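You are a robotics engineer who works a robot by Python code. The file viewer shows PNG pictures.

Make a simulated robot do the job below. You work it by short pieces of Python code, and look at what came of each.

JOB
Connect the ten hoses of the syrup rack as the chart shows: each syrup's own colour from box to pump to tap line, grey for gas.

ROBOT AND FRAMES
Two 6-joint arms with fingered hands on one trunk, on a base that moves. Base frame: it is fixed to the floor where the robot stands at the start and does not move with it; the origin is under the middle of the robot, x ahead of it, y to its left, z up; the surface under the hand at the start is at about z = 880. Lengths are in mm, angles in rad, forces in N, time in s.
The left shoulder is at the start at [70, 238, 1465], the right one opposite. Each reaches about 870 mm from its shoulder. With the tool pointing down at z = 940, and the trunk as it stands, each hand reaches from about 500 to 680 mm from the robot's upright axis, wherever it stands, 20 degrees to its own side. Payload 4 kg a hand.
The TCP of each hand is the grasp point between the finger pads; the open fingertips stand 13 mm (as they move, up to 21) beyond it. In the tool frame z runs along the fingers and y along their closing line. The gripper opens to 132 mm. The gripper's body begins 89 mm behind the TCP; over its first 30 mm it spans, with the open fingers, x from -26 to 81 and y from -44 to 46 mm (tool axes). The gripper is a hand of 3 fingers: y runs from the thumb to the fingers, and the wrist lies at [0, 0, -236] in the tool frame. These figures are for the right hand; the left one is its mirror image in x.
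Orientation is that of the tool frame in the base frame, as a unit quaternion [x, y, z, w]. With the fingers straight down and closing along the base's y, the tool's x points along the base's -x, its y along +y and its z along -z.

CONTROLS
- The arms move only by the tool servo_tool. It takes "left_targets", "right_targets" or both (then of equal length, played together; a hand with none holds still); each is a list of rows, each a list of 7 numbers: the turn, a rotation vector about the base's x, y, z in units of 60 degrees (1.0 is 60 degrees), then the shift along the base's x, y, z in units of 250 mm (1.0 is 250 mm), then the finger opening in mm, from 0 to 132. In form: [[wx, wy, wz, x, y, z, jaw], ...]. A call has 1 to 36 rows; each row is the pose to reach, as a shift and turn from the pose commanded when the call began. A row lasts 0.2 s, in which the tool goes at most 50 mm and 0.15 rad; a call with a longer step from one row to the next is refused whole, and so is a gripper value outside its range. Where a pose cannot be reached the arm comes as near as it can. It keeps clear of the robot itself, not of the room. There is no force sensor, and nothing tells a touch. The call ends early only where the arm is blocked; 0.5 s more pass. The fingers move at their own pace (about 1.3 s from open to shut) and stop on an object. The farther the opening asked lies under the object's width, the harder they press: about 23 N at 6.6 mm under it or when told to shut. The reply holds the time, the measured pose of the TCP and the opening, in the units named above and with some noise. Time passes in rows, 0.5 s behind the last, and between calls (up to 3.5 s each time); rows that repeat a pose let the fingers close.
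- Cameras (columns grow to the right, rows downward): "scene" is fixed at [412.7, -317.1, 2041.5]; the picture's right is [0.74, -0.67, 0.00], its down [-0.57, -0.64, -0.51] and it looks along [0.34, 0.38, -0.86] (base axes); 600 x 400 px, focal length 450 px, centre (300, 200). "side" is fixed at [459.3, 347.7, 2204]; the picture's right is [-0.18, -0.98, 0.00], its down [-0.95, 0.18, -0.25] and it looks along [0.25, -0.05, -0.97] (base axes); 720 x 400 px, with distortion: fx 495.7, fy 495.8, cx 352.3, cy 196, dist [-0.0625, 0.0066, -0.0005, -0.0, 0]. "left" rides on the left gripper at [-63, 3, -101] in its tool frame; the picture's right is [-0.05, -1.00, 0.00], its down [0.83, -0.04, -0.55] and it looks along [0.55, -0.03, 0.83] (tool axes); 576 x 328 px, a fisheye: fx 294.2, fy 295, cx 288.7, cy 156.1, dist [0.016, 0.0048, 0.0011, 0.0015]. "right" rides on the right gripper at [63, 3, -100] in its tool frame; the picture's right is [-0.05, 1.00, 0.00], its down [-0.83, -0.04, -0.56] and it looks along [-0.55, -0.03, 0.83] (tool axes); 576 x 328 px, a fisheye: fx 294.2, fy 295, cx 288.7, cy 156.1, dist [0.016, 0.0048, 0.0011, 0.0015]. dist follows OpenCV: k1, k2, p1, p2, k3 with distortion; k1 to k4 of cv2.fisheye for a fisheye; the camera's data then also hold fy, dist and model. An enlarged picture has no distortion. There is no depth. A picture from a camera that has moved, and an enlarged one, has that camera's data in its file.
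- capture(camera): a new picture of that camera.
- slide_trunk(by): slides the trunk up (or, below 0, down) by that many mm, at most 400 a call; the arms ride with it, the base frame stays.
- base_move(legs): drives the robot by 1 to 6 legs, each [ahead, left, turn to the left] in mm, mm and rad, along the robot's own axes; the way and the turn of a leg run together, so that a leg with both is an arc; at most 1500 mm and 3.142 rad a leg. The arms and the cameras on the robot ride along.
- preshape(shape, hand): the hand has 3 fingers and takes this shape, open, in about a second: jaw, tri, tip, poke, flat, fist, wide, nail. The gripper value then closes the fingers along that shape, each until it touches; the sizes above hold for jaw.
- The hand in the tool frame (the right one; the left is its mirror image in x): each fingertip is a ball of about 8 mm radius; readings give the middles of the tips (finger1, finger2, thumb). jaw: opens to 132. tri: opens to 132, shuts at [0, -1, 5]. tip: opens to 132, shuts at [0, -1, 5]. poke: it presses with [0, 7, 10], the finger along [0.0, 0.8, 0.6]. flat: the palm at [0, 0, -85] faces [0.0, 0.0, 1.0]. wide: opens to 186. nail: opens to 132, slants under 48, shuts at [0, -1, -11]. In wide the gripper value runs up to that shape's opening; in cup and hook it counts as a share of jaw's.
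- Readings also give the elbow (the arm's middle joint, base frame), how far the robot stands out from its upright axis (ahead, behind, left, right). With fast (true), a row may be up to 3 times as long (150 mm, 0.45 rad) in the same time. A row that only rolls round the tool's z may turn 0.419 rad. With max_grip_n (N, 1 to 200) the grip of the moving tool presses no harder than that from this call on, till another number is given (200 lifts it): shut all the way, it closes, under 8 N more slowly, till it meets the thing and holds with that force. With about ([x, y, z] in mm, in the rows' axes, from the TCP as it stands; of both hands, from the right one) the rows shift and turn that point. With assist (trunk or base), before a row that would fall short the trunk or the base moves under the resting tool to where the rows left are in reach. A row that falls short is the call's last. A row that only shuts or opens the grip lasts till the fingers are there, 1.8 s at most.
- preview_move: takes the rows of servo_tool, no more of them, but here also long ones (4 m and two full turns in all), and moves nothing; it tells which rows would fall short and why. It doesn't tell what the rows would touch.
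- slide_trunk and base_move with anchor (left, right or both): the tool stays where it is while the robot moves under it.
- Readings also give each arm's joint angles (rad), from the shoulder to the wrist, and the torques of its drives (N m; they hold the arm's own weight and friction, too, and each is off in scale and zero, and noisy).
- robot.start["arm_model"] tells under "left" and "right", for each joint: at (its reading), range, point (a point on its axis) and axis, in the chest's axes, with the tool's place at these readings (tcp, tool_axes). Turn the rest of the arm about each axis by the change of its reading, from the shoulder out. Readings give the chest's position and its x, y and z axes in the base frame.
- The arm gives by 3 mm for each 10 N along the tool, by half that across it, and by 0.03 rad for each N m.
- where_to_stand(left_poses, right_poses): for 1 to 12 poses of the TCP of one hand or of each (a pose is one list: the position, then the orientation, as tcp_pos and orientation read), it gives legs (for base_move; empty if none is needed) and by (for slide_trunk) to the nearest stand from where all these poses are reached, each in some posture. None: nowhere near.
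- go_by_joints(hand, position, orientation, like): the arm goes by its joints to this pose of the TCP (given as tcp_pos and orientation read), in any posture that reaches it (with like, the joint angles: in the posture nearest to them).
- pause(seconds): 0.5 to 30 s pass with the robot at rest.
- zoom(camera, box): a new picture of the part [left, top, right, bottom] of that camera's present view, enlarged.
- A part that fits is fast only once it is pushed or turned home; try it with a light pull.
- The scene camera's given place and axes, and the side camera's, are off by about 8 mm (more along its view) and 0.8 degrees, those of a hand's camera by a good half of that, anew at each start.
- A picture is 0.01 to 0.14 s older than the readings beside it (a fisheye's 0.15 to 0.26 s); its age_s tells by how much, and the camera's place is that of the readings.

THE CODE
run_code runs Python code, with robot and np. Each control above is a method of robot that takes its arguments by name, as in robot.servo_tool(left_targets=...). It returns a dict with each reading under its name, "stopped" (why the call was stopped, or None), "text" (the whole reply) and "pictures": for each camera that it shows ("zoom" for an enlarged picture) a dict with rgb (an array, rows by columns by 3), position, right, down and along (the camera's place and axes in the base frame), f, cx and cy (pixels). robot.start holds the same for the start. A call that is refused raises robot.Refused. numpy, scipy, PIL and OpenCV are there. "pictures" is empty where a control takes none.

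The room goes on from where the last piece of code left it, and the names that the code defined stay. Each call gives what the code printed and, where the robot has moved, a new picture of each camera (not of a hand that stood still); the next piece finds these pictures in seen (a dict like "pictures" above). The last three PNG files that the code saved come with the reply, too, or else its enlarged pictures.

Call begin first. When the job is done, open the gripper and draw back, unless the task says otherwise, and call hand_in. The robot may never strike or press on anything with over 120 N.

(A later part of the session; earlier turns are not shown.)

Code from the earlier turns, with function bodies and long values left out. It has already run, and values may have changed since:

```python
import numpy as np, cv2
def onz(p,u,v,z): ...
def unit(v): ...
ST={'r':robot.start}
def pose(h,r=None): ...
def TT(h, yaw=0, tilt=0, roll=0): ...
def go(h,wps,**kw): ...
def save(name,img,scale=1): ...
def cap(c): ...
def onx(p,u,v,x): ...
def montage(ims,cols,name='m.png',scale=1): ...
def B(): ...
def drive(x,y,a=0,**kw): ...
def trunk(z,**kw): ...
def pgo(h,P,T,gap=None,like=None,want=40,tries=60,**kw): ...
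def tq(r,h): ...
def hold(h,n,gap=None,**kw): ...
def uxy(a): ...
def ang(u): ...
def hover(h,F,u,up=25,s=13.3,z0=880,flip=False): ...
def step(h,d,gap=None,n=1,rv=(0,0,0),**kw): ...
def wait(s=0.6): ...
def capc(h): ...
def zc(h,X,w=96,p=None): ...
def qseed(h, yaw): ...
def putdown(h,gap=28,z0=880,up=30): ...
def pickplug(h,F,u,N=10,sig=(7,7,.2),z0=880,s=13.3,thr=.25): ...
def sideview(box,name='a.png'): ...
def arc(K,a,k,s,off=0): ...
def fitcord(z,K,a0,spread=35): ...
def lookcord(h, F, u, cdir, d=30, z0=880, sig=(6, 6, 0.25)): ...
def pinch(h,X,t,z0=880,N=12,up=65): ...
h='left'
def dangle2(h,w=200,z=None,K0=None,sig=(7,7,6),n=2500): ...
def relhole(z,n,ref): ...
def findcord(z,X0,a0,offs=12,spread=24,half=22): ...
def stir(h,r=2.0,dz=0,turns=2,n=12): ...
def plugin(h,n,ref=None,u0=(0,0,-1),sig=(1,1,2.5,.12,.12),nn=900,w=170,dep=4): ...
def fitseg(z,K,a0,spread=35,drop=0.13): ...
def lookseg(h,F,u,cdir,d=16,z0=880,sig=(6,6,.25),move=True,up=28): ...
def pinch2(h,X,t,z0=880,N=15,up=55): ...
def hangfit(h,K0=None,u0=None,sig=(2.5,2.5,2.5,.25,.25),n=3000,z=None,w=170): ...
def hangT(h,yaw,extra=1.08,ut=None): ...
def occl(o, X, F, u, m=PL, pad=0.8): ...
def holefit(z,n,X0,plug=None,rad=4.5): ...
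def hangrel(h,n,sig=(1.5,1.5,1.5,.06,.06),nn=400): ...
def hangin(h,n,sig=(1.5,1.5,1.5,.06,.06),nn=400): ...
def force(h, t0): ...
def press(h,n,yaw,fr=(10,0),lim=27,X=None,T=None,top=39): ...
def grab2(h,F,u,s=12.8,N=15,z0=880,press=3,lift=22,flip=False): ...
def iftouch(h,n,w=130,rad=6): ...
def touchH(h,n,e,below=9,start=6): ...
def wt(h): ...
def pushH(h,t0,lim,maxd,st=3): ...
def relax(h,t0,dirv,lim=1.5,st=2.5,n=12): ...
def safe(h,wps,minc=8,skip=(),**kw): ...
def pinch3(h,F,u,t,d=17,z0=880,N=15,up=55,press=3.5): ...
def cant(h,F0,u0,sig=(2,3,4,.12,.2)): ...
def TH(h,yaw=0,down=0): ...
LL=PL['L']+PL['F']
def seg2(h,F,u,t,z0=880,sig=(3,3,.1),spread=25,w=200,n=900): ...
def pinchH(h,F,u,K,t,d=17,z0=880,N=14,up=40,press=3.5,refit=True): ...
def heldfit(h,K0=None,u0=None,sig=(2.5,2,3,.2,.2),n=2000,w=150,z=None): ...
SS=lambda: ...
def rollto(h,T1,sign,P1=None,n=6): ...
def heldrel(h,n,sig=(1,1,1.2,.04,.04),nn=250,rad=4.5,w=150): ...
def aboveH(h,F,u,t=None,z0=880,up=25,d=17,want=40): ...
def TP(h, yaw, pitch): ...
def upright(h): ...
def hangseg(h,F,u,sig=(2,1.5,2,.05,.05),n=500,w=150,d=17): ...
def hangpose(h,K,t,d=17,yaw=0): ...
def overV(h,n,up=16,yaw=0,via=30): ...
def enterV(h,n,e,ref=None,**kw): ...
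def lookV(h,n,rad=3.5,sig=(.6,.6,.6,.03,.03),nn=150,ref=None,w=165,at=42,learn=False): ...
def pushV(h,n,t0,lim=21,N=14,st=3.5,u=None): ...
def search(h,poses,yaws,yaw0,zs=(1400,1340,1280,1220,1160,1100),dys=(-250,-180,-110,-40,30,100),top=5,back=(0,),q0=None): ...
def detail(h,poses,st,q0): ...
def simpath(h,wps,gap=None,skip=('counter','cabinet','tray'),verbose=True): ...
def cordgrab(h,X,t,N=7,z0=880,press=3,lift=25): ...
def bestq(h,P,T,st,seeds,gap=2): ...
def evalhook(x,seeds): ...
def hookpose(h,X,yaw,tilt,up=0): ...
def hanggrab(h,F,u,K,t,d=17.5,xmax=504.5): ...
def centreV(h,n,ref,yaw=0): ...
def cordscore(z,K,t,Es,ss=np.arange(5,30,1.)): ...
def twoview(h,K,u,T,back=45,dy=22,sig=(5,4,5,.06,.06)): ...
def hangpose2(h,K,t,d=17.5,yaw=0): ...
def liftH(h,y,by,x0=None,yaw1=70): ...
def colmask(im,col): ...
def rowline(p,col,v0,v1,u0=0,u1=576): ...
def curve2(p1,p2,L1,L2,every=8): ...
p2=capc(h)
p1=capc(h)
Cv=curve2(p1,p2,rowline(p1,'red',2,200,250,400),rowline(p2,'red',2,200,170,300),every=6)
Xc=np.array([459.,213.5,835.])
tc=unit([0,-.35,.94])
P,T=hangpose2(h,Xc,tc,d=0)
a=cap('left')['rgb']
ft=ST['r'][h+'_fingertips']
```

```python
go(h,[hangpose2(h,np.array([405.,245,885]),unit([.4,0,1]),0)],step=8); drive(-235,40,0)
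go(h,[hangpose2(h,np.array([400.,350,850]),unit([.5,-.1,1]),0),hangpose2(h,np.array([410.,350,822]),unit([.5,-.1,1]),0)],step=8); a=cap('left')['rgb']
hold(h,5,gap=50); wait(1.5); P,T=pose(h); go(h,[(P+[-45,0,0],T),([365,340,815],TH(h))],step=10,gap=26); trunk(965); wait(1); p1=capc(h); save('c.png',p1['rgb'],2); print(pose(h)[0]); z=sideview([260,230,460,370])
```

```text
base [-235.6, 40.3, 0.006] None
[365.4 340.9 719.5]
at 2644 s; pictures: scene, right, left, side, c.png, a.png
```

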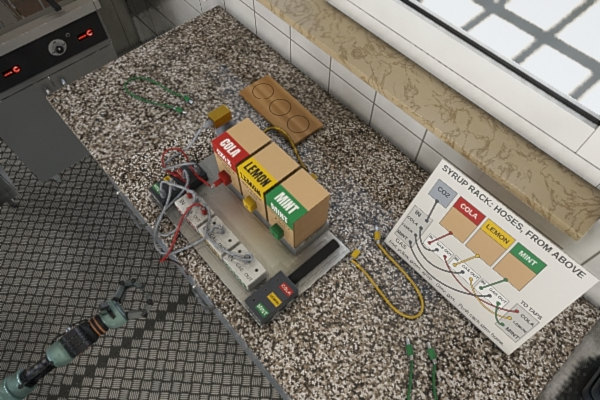

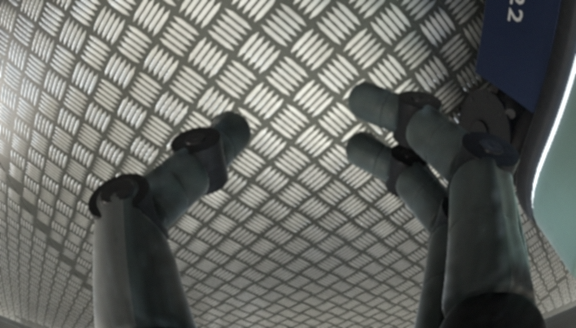

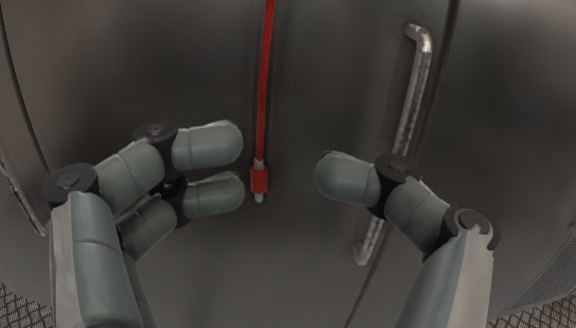

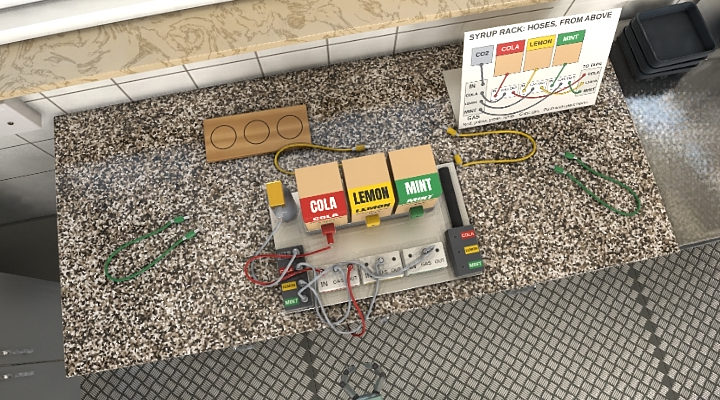

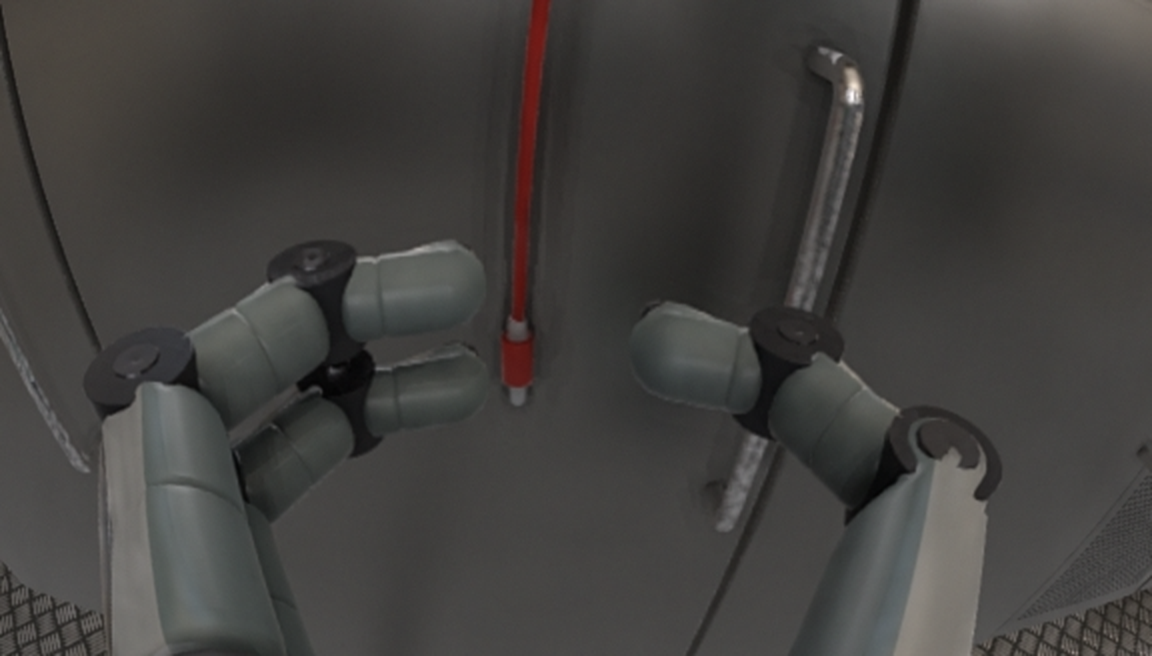

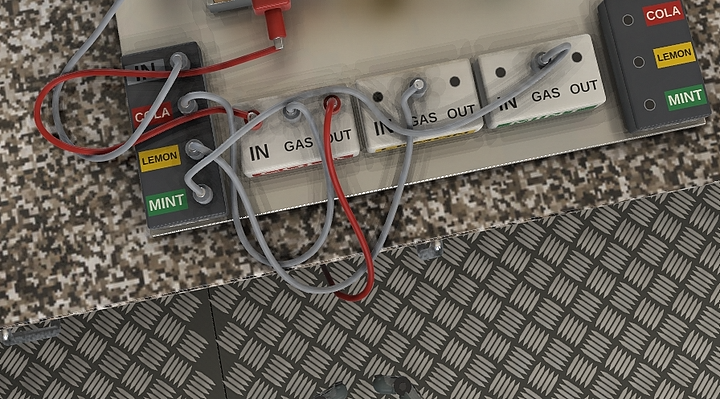

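```python
def nearhang(h,K0,u0,zt=None):
    zt=max(915,K0[2]+295) if zt is None else zt
    P,T=pose(h); go(h,[([min(P[0],K0[0]-75),K0[1],P[2]],TH(h))],step=20,gap=22); trunk(zt); go(h,[(K0+[-55,0,35],TH(h))],step=15); wait(1)
    F,u,K,t,s,im0=hangseg(h,K0+LL*u0,u0,sig=(6,3,6,.07,.07),n=2500)
    P,T=hangpose(h,K,t); go(h,[(P-[30,0,0],T)],step=12)
    F,u,K,t,s,im=hangseg(h,F,u,sig=(3,2,3,.06,.06),n=1000); montage([im0,im],2,'a.png'); return F,u,K,t
Kh=onx(p1,259,160,495); Th_=onx(p1,259,202,495); print(Kh,Th_); drive(-235,70,0)
F,u,K,t=nearhang(h,Kh,unit(Th_-Kh))
```

```text
[495.  360.9 627.4] [495.  361.6 573.9]
base [-233.4, 69.3, 0.004] None
hangseg K [496.  358.9 626.8] u [-0.04, 0.0, -1.0] 0.418 t [0.04, -0.08, 1.0] 0.39 tool [32.7 -2.6 56.6]
hangseg K [497.9 360.7 627. ] u [-0.04, 0.0, -1.0] 0.372 t [0.04, -0.06, 1.0] 0.32 tool [18.5  0.9 18.2]
at 2652 s; pictures: scene, right, left, side, a.png
```

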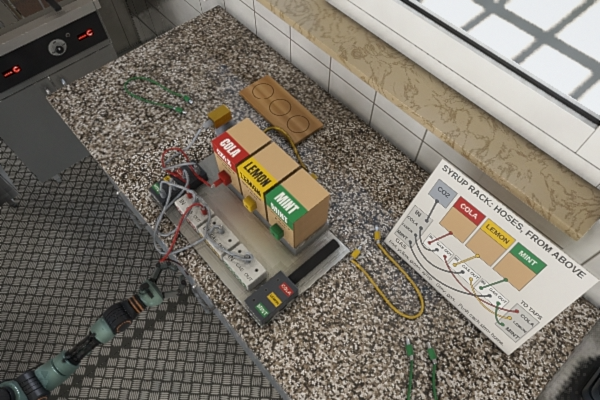

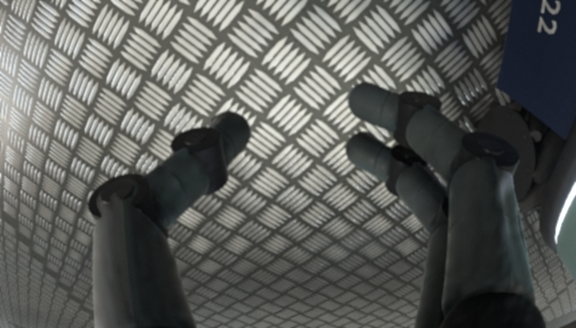

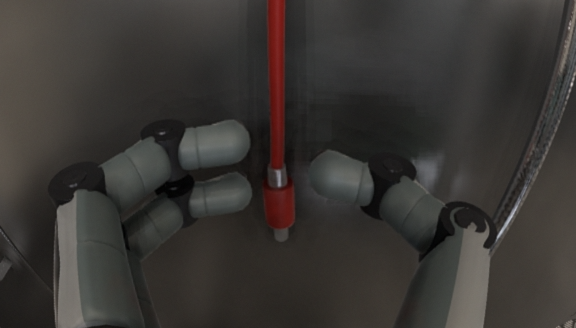

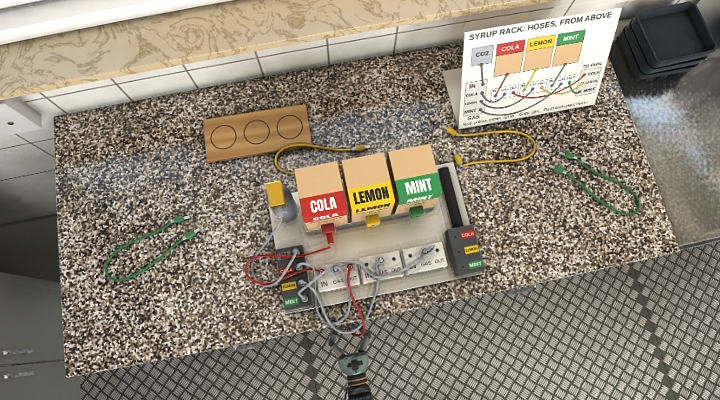

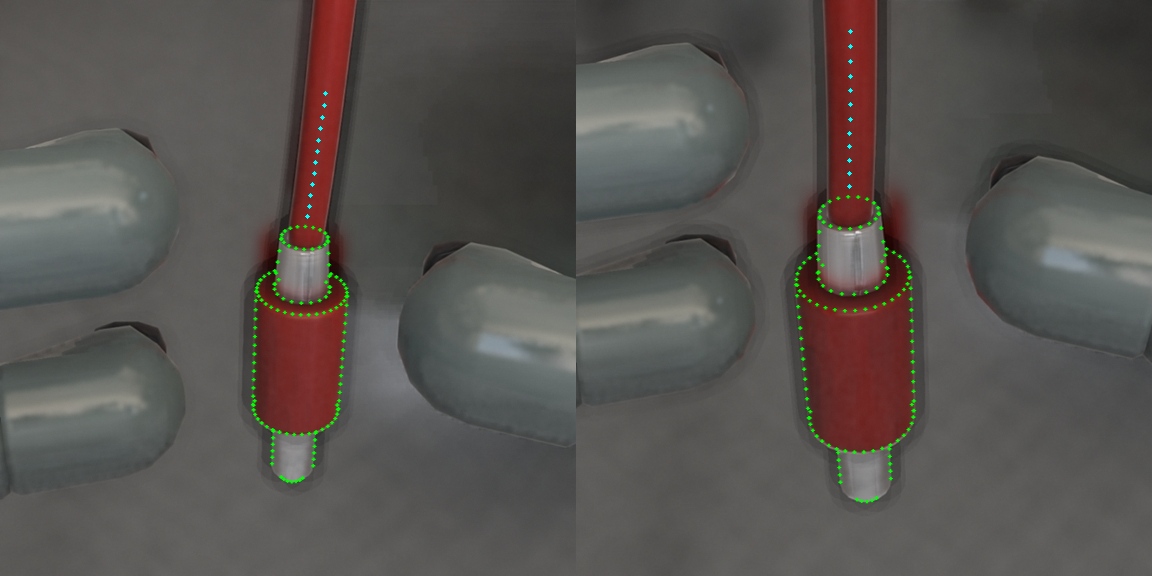

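```python
im0=hanggrab(h,F,u,K,t,d=17,xmax=504)
tip,uu,s,im,z=heldfit(h,[17,-5,-11],[1,0,0]); P,T=pose(h); z2=zc(h,P+T@np.array([0,0,-12]),130); montage([im,z2['rgb']],2,'a.png')
```

```text
hangseg K [497.  360.7 627.2] u [-0.03, 0.0, -1.0] 0.367 t [0.03, -0.08, 1.0] 0.3 tool [17.   0.7  3.7]
force [-2.2 -0.1  0.4] [505.  358.8 644.5]
[[-11.9, 5.8, -9.3], [11.7, 7.8, -9.8], [0.1, -11.3, -11.3]]
hang K [15.  -2.6 -8.6] u tool [0.997, -0.054, 0.057] tip [427.5 359.3 590.7] lean [3.3 1.7] 0.403
at 2660 s; pictures: scene, left, side, a.png
```

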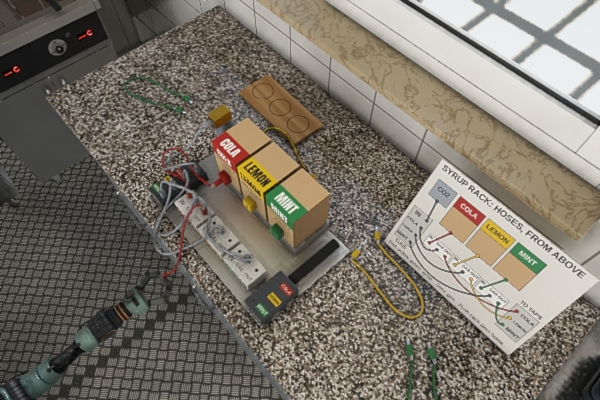

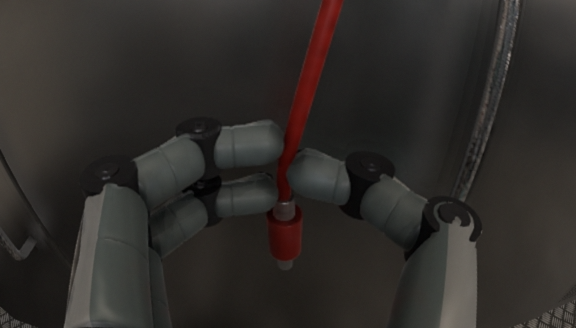

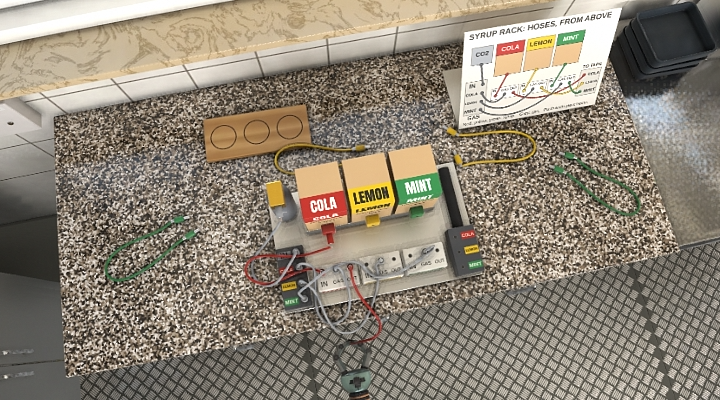

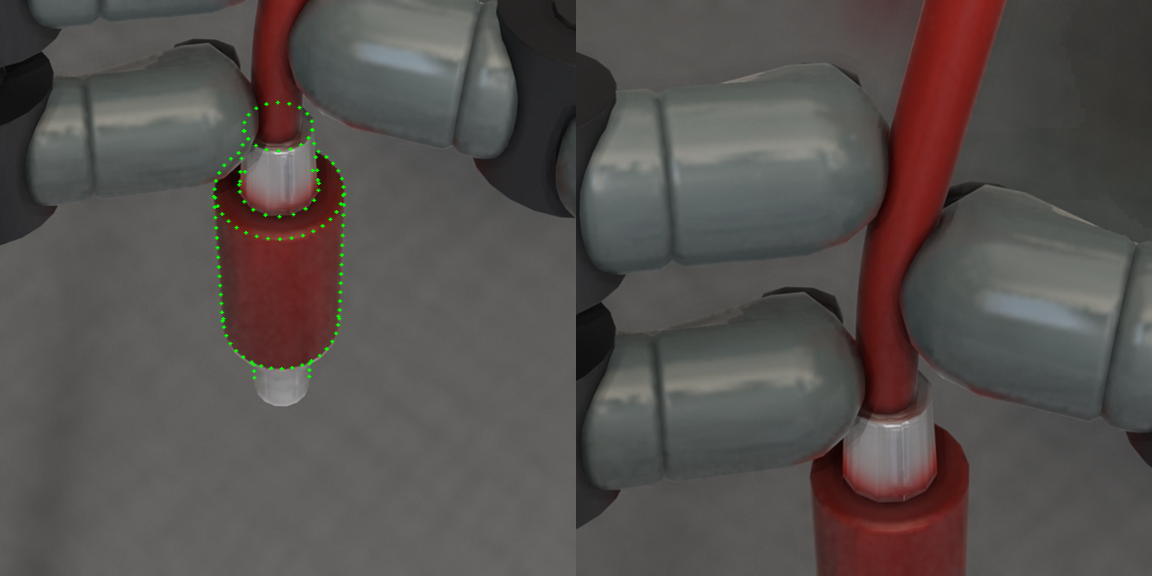

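```python
go(h,[([395,355,700],TH(h))],step=12); drive(-235,0,0); trunk(1160); ims=[sideview([300,210,520,380])['rgb']]; print(pose(h)[0])
P,T=pose(h); go(h,[([390,300,1000],TH(h)),([385,300,1060],TH(h))],step=15); drive(-190,-130,0); ims.append(sideview([300,210,520,380])['rgb']); drive(-80,-265,0); ims.append(sideview([300,210,520,380])['rgb']); ims.append(cap('left')['rgb']); print(pose(h)[0]); montage(ims,2,'a.png')
```

```text
base [-235.6, -0.4, 0.005] None
[392.7 283.3 939.9]
base [-189.6, -135.0, 0.004] None
base [-74.2, -261.5, 0.011] None
[ 544.    41.9 1062.9]
at 2677 s; pictures: scene, right, left, side, a.png
```

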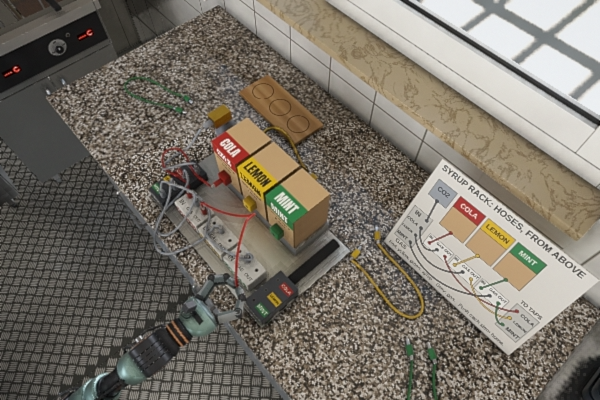

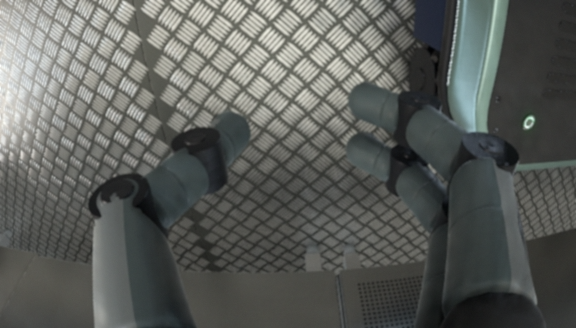

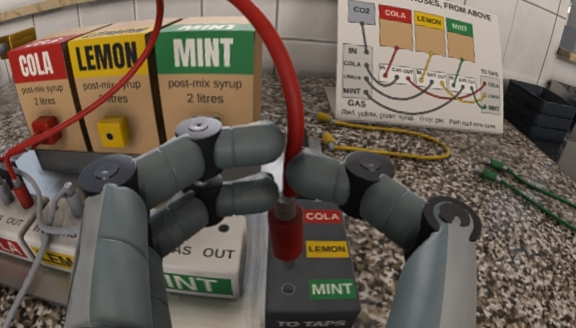

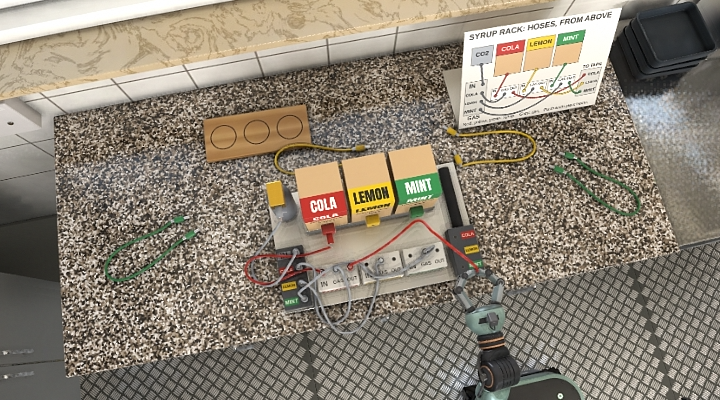

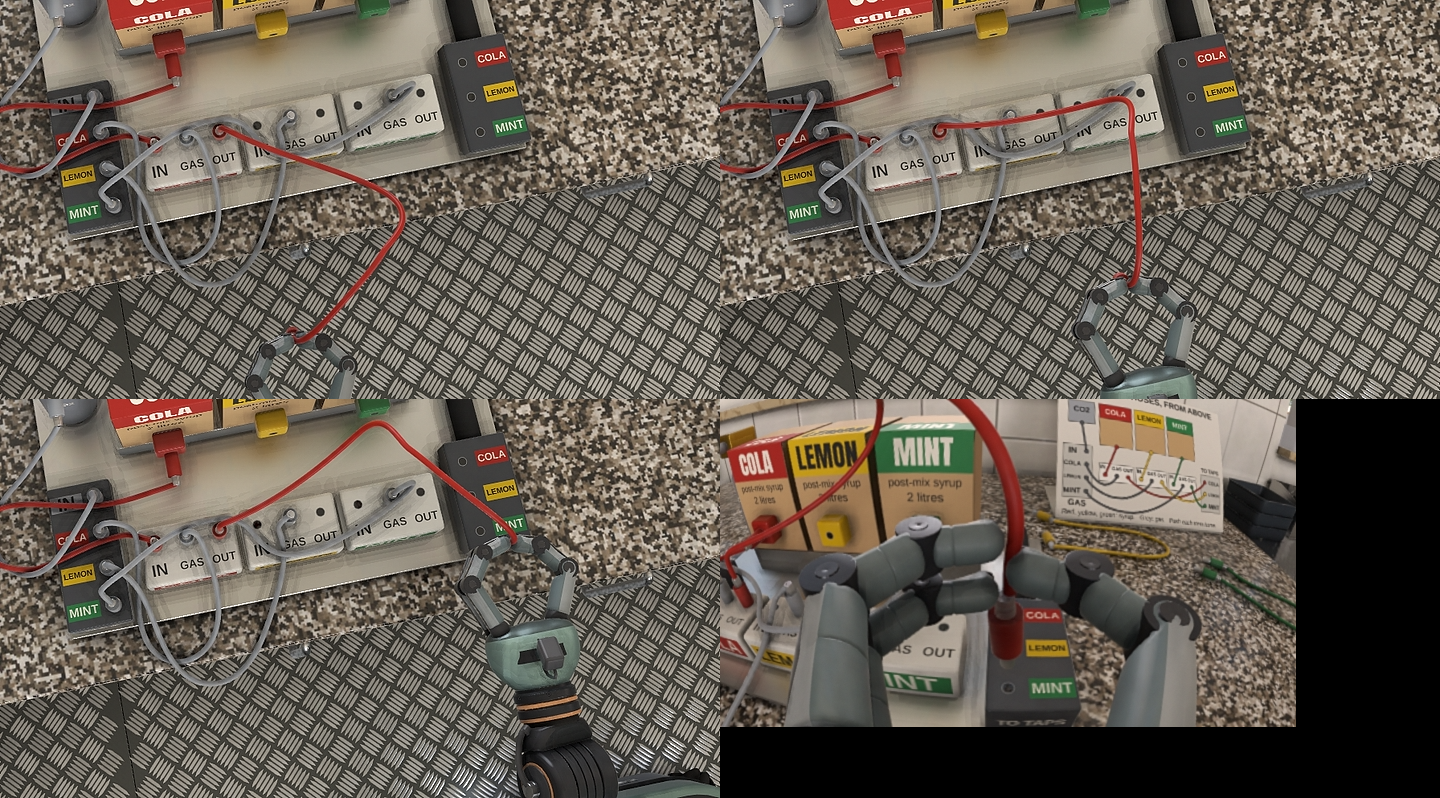

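```python
drive(0,-268,0); hold(h,4,gap=0,max_grip_n=23); wait(2); n='tC'; tip,uu,s,im,z=heldfit(h,sig=(2,2,2,.2,.2)); e,u=centreV(h,n,'tL')
```

```text
base [-5.6, -271.1, 0.005] None
hang K [ 14.3  -4.2 -10.1] u tool [0.989, -0.144, 0.032] tip [609.7  24.4 995.4] lean [ 2.2 -8.5] 0.426
hang K [ 13.9  -4.3 -10.6] u tool [0.989, -0.142, 0.042] tip [609.7  24.5 995.8] lean [ 2.7 -8.3] 0.441
hang K [ 13.9  -4.3 -10.7] u tool [0.987, -0.155, 0.044] tip [638.3  32.2 949.1] lean [ 0.1 -0.7] 0.446
   hole-tip [ -0.7   2.4 -20.2] if touching [-11.8   1.3   0. ] ring 0.48 seen 1.0 dX [-3.  2.  0.]
hang K [ 13.9  -4.2 -10.6] u tool [0.986, -0.159, 0.039] tip [639.2  34.8 941.1] lean [-0.2 -0.9] 0.417
   offset [39.44, 0.51, 0.21] 0.33
   hole-tip [ -0.1   0.8 -12.2] if touching [-7.3  0.2  0. ] ring 0.44 seen 0.85 dX [-1.6  3.1  0. ]
hang K [ 13.9  -4.2 -10.5] u tool [0.987, -0.157, 0.04] tip [639.1  35.7 933.2] lean [-0.2 -0.8] 0.388
   hole-tip [ 0.2 -0.8 -4.3] if touching [-2.5 -1.   0. ] ring 0.41 seen -1 dX [-1.3  2.3  0. ]
at 2688 s; pictures: scene, right, left, side, a.png
```

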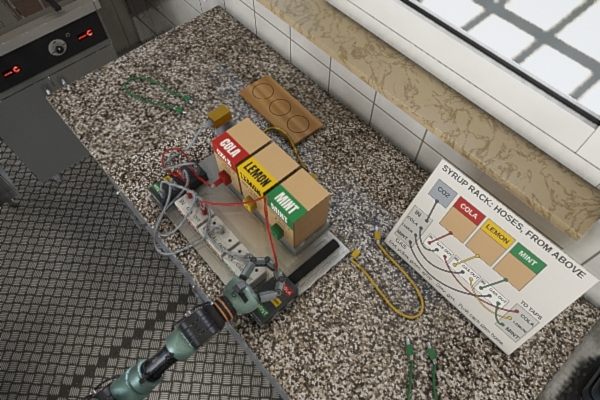

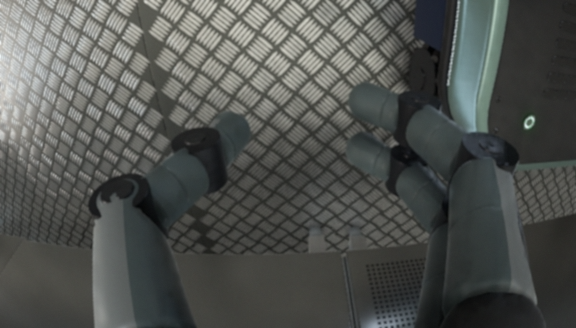

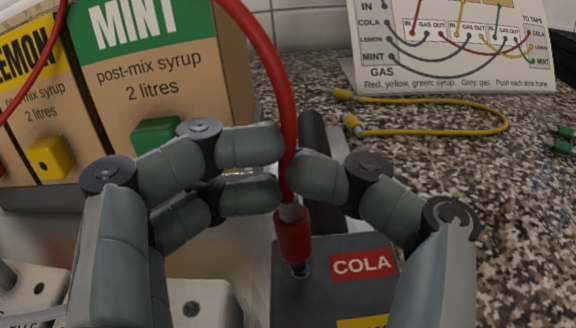

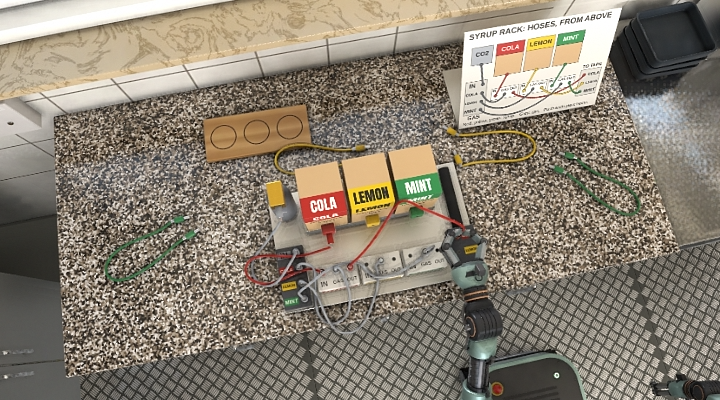

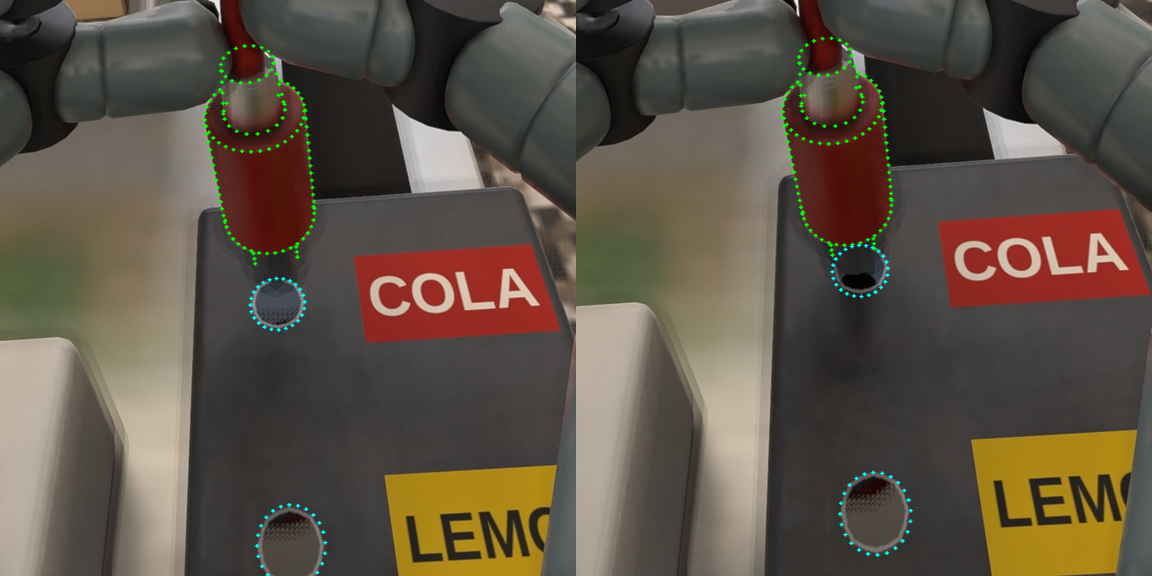

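```python
t0=tq(ST['r'],h); step(h,[e[0],e[1],-3.5],n=3)
ims,d,res=pushV(h,n,t0,u=u,lim=19); montage(ims[-6:],3,'a.png',.8)
```

```text
depth 2.3 force [-1.2  0.8  0.3] lean [ 0.4 -0.3] K [ 14.1  -4.1 -10.2] 0.411
   depth 6.9 force [-0.7  1.7  2.7] lean [-0.5 -0.1] K [ 14.1  -4.4 -10.4] 0.385
   depth 8.5 force [-0.4  0.7  3. ] lean [0.8 0.4] K [ 13.8  -4.6 -10.4] 0.348
   depth 10.9 force [0.1 1.3 5.5] lean [0.7 0.6] K [ 13.4  -5.  -10.4] 0.355
   depth 12.0 force [1.  0.7 7.4] lean [0.6 1. ] K [ 13.   -4.9 -10.5] 0.353
   depth 12.4 force [ 0.9  0.8 10.3] lean [0.4 1.1] K [ 12.3  -4.8 -10.4] 0.343
   depth 16.4 force [2.3 1.6 9.9] lean [0.4 1. ] K [ 12.2  -4.6 -10.8] 0.318
   depth 17.2 force [-0.4  0.8 12.9] lean [-0.1  0.2] K [ 11.6  -4.6 -10.5] 0.291
   depth 16.8 force [ 0.8  1.  16.2] lean [0.1 0.3] K [ 11.2  -4.4 -10.4] 0.285
   depth 17.2 force [ 1.   1.5 19.9] lean [0.3 0.5] K [ 10.2  -4.3 -10.5] 0.269
full force
at 2703 s; pictures: scene, left, side, a.png
```

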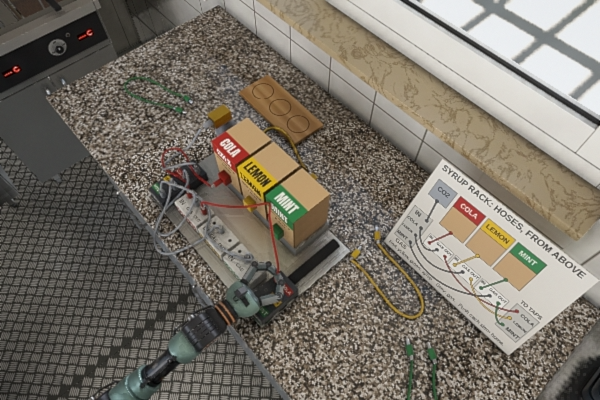

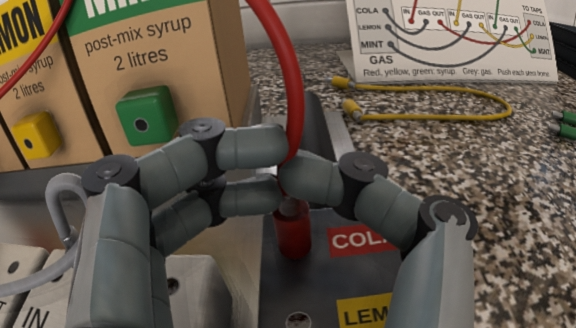

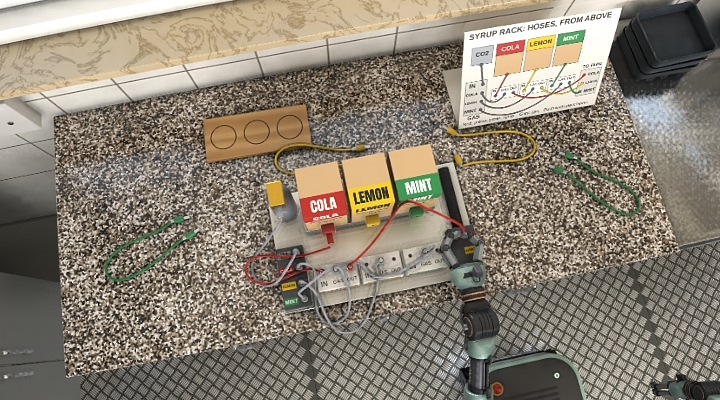

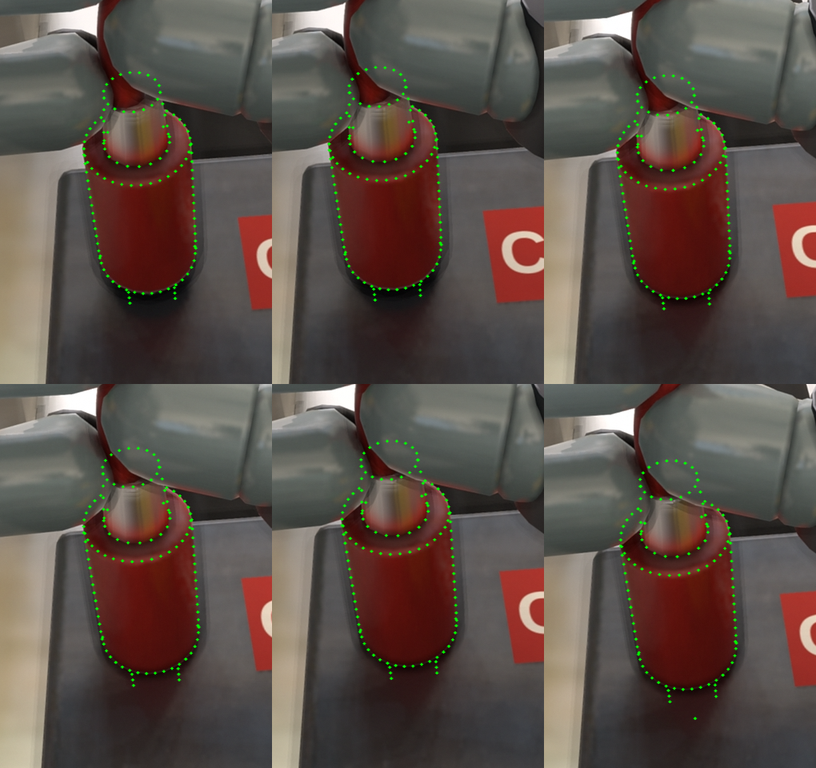

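```python
relax(h,t0,[0,0,1]); hold(h,3,gap=30); wait(1); a=cap('left')['rgb']
P,T=pose(h); go(h,[(P-50*T[:,2]+[0,0,4],T)],step=8); drive(-130,-150,0); P,T=pose(h); go(h,[([470,170,1040],TH(h))],step=20); wait(.5); p1=capc(h)
save('c.png',p1['rgb'],2); z=sideview([280,170,500,340]); print(pose(h)[0])
```

```text
relaxed [-0.1 -1.6 -0.2]
base [-128.6, -152.8, -0.001] None
[ 468.2  172.9 1038.3]
at 2714 s; pictures: scene, right, left, side, c.png, a.png
```

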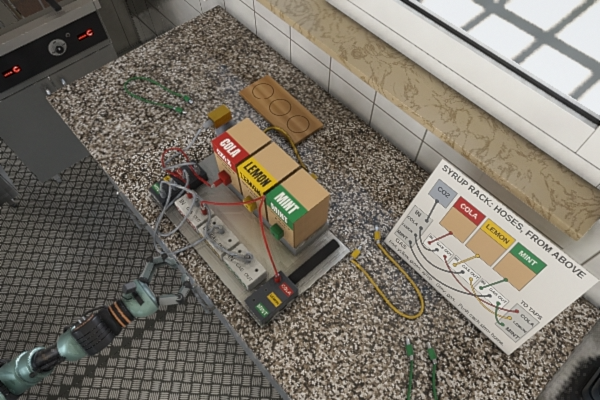

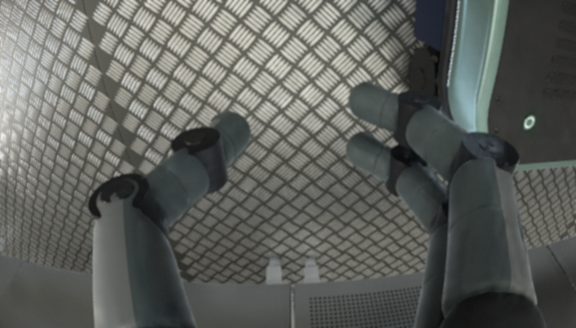

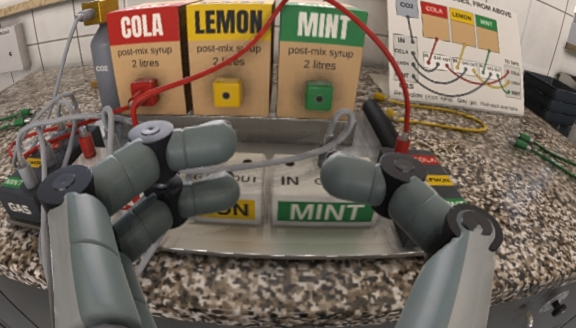

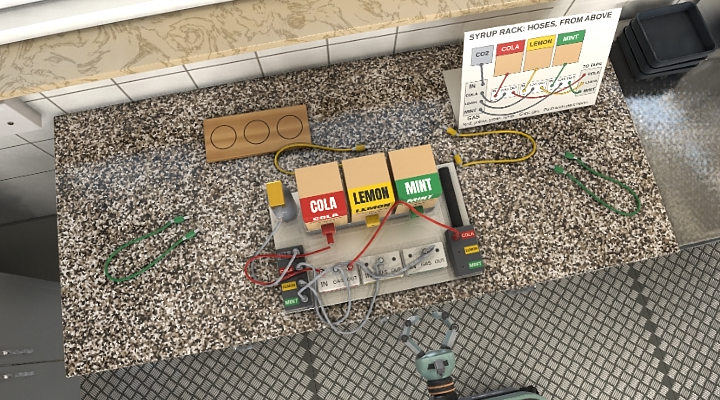

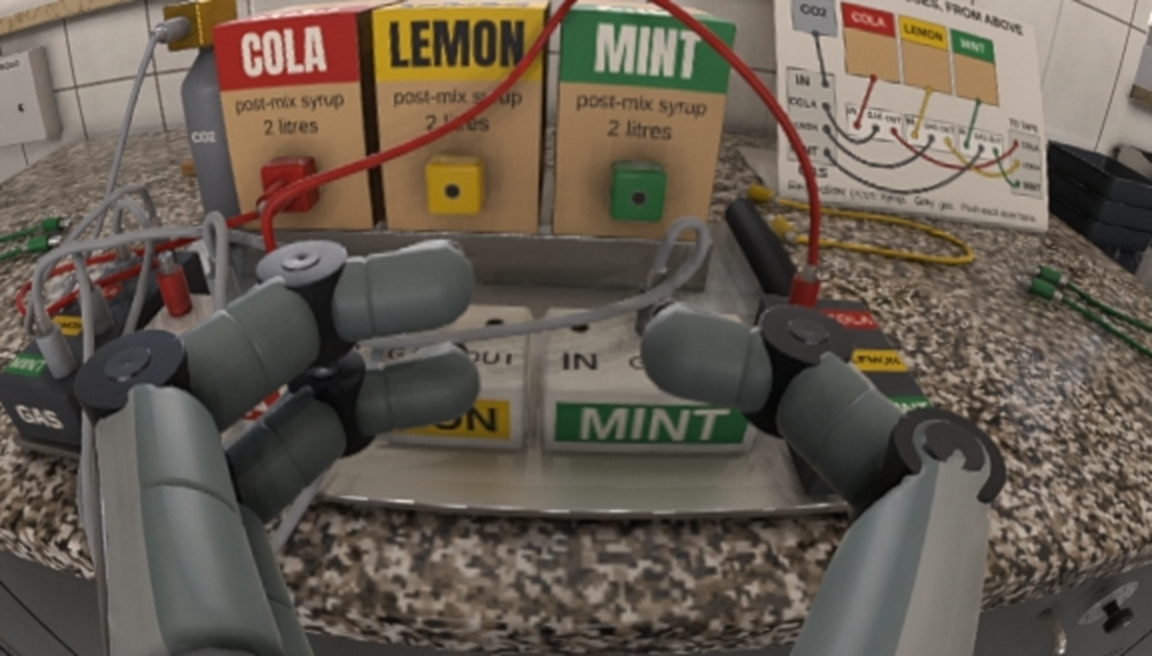

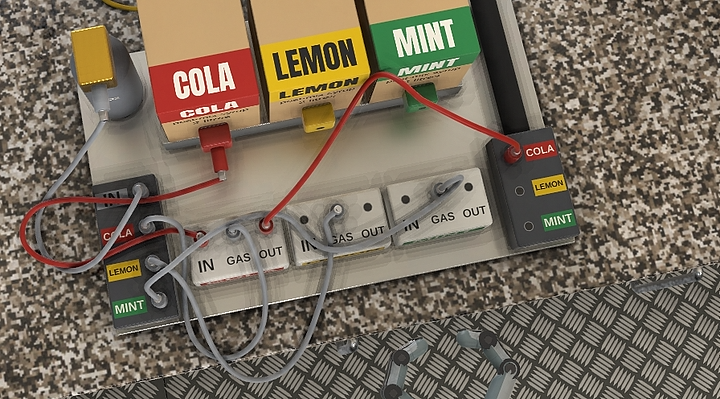

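```python
zy=sideview([430,100,660,240])
for nm,px in dict(a=(70,88),b=(85,182),c=(330,140),d=(200,168),e=(200,100)).items(): print(nm,onz(zy,px[0],px[1],885))
```

```text
a [960.1 -22.4 885. ]
b [857.1 -13.3 885. ]
c [ 854.8 -272.3  885. ]
d [ 850.  -132.6  885. ]
e [ 922.2 -152.   885. ]
at 2714 s; pictures: a.png
```

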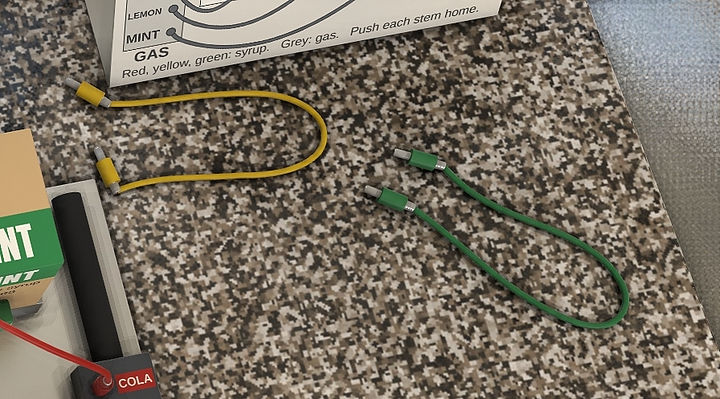

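```python
trunk(1440); drive(0,-400,0); drive(215,-400,0); X0=onz(zy,178,176,884); a0=ang(onz(zy,160,178,884)-onz(zy,196,175,884)); print(X0,a0)
P,T=hover(h,X0,uxy(a0),70,0); pgo(h,P,T,gap=18,like=qseed(h,a0),want=30); trunk(1395); wait(.5)
X,t,sc,im=findcord(zc(h,X0,170),X0,a0,offs=10,spread=12); save('a.png',im); save('c.png',cap('left')['rgb'],1.5)
```

```text
base [1.5, -398.2, 0.007] None
base [222.2, -406.7, -0.009] None
[ 846.1 -108.6  884. ] 84.34954439778133
findcord [ 842.9 -108.3  884. ] 83 0.66
at 2730 s; pictures: scene, right, left, side, a.png, c.png
```

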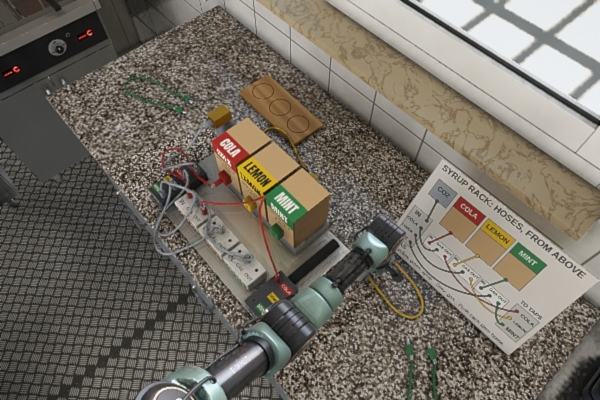

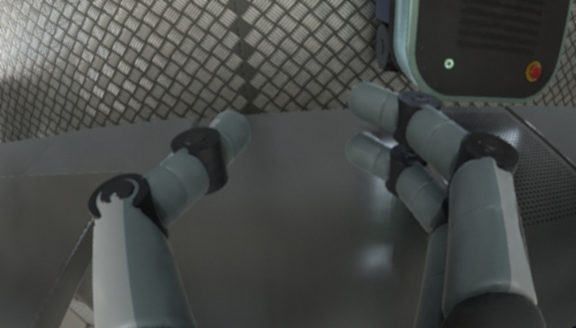

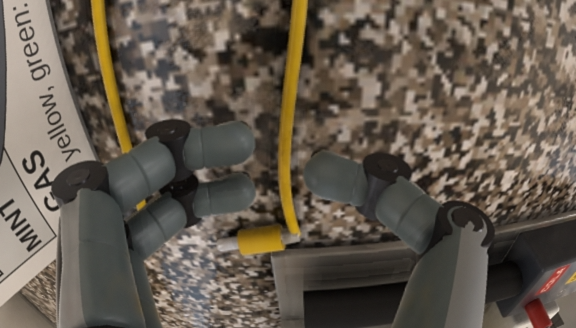

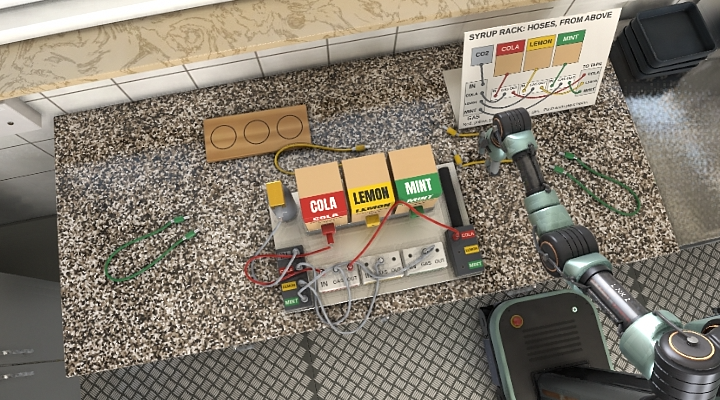

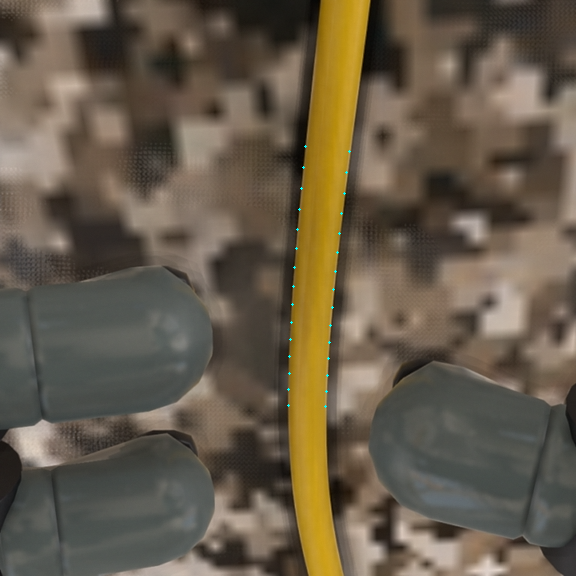

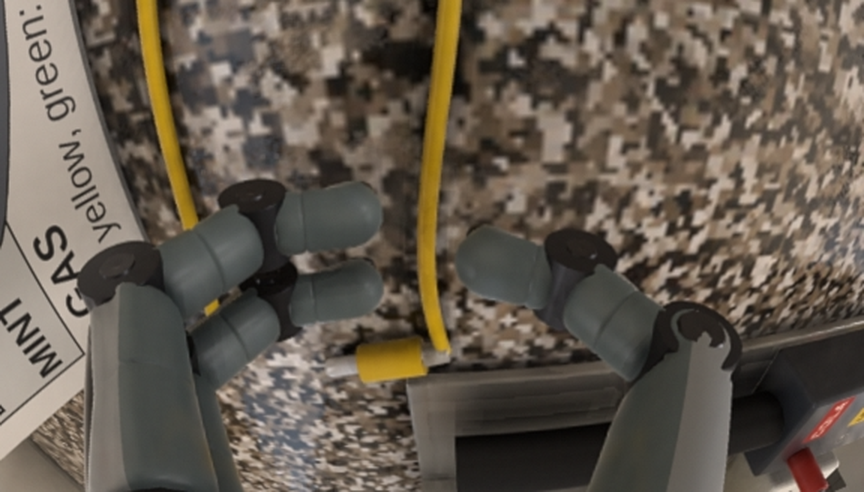

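```python
cordgrab(h,X,t,lift=40); ims=[cap('left')['rgb']]
go(h,[([800,-95,935],TT(h,62,0)),([770,-100,925],TT(h,50,0))],step=10,rstep=.08); ims.append(cap('left')['rgb'])
go(h,[([745,-125,895],TT(h,45,0)),([725,-145,882],TT(h,45,0))],step=7); ims.append(cap('left')['rgb']); ims.append(sideview([430,100,660,240])['rgb']); montage(ims,2,'a.png')
```

```text
down at 876.2 [[-12.3, 5.8, -9.9], [12.5, 5.8, -10.1], [-0.2, -10.2, -11.5]]
at 2740 s; pictures: scene, left, side, a.png
```

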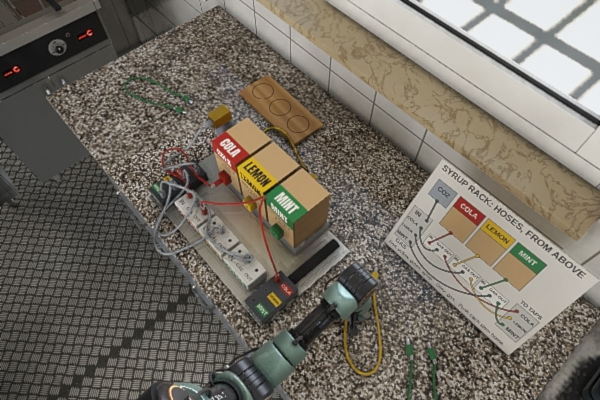

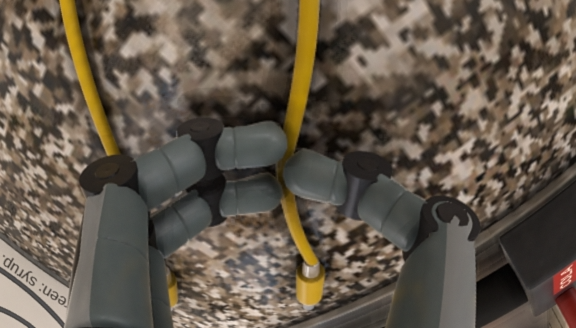

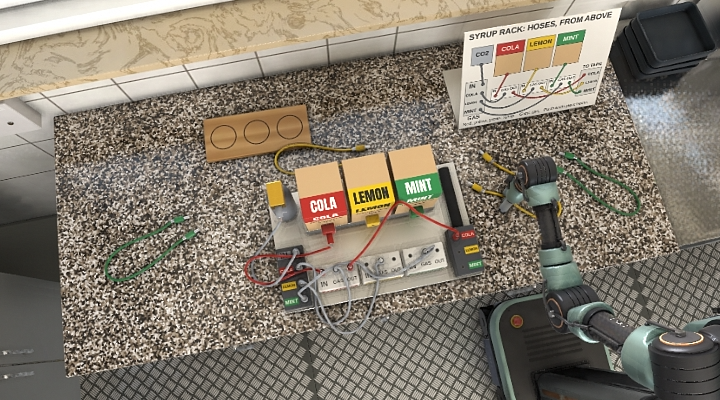

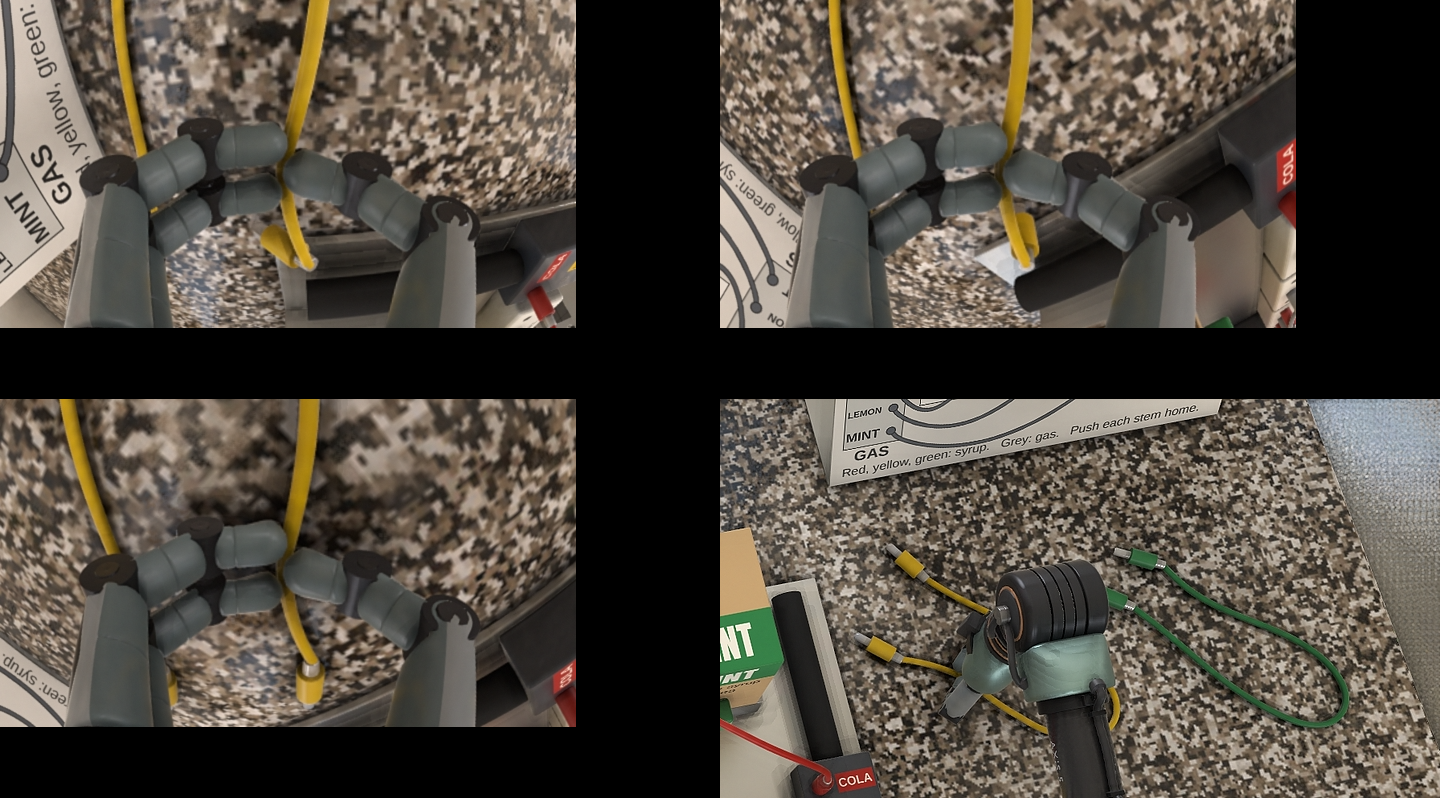

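```python
putdown(h,gap=20,up=28); hold(h,2,gap=14); wait(.5); p=capc(h); zy=sideview([430,100,660,240],'b.png')
K0=onz(zy,181,261,888); B0=onz(zy,150,243,888); u0=unit(B0-K0); F0=K0+LL*u0; print(K0,ang(u0))
P,T=hover(h,K0-17*u0,u0,25,0); go(h,[(P,T)],step=12)
F,u,K,t,sc,im=seg2(h,F0,u0,-u0,sig=(6,6,.15),n=2000,spread=35); save('a.png',im)
```

```text
[757.3 -87.2 888. ] 47.171250312193074
seg2: F [777.9 -56.  888.1] 49 uz 0.01 0.496 K [755.4 -83.7 887.8] cord -113 0.65
at 2747 s; pictures: scene, left, side, b.png, a.png
```

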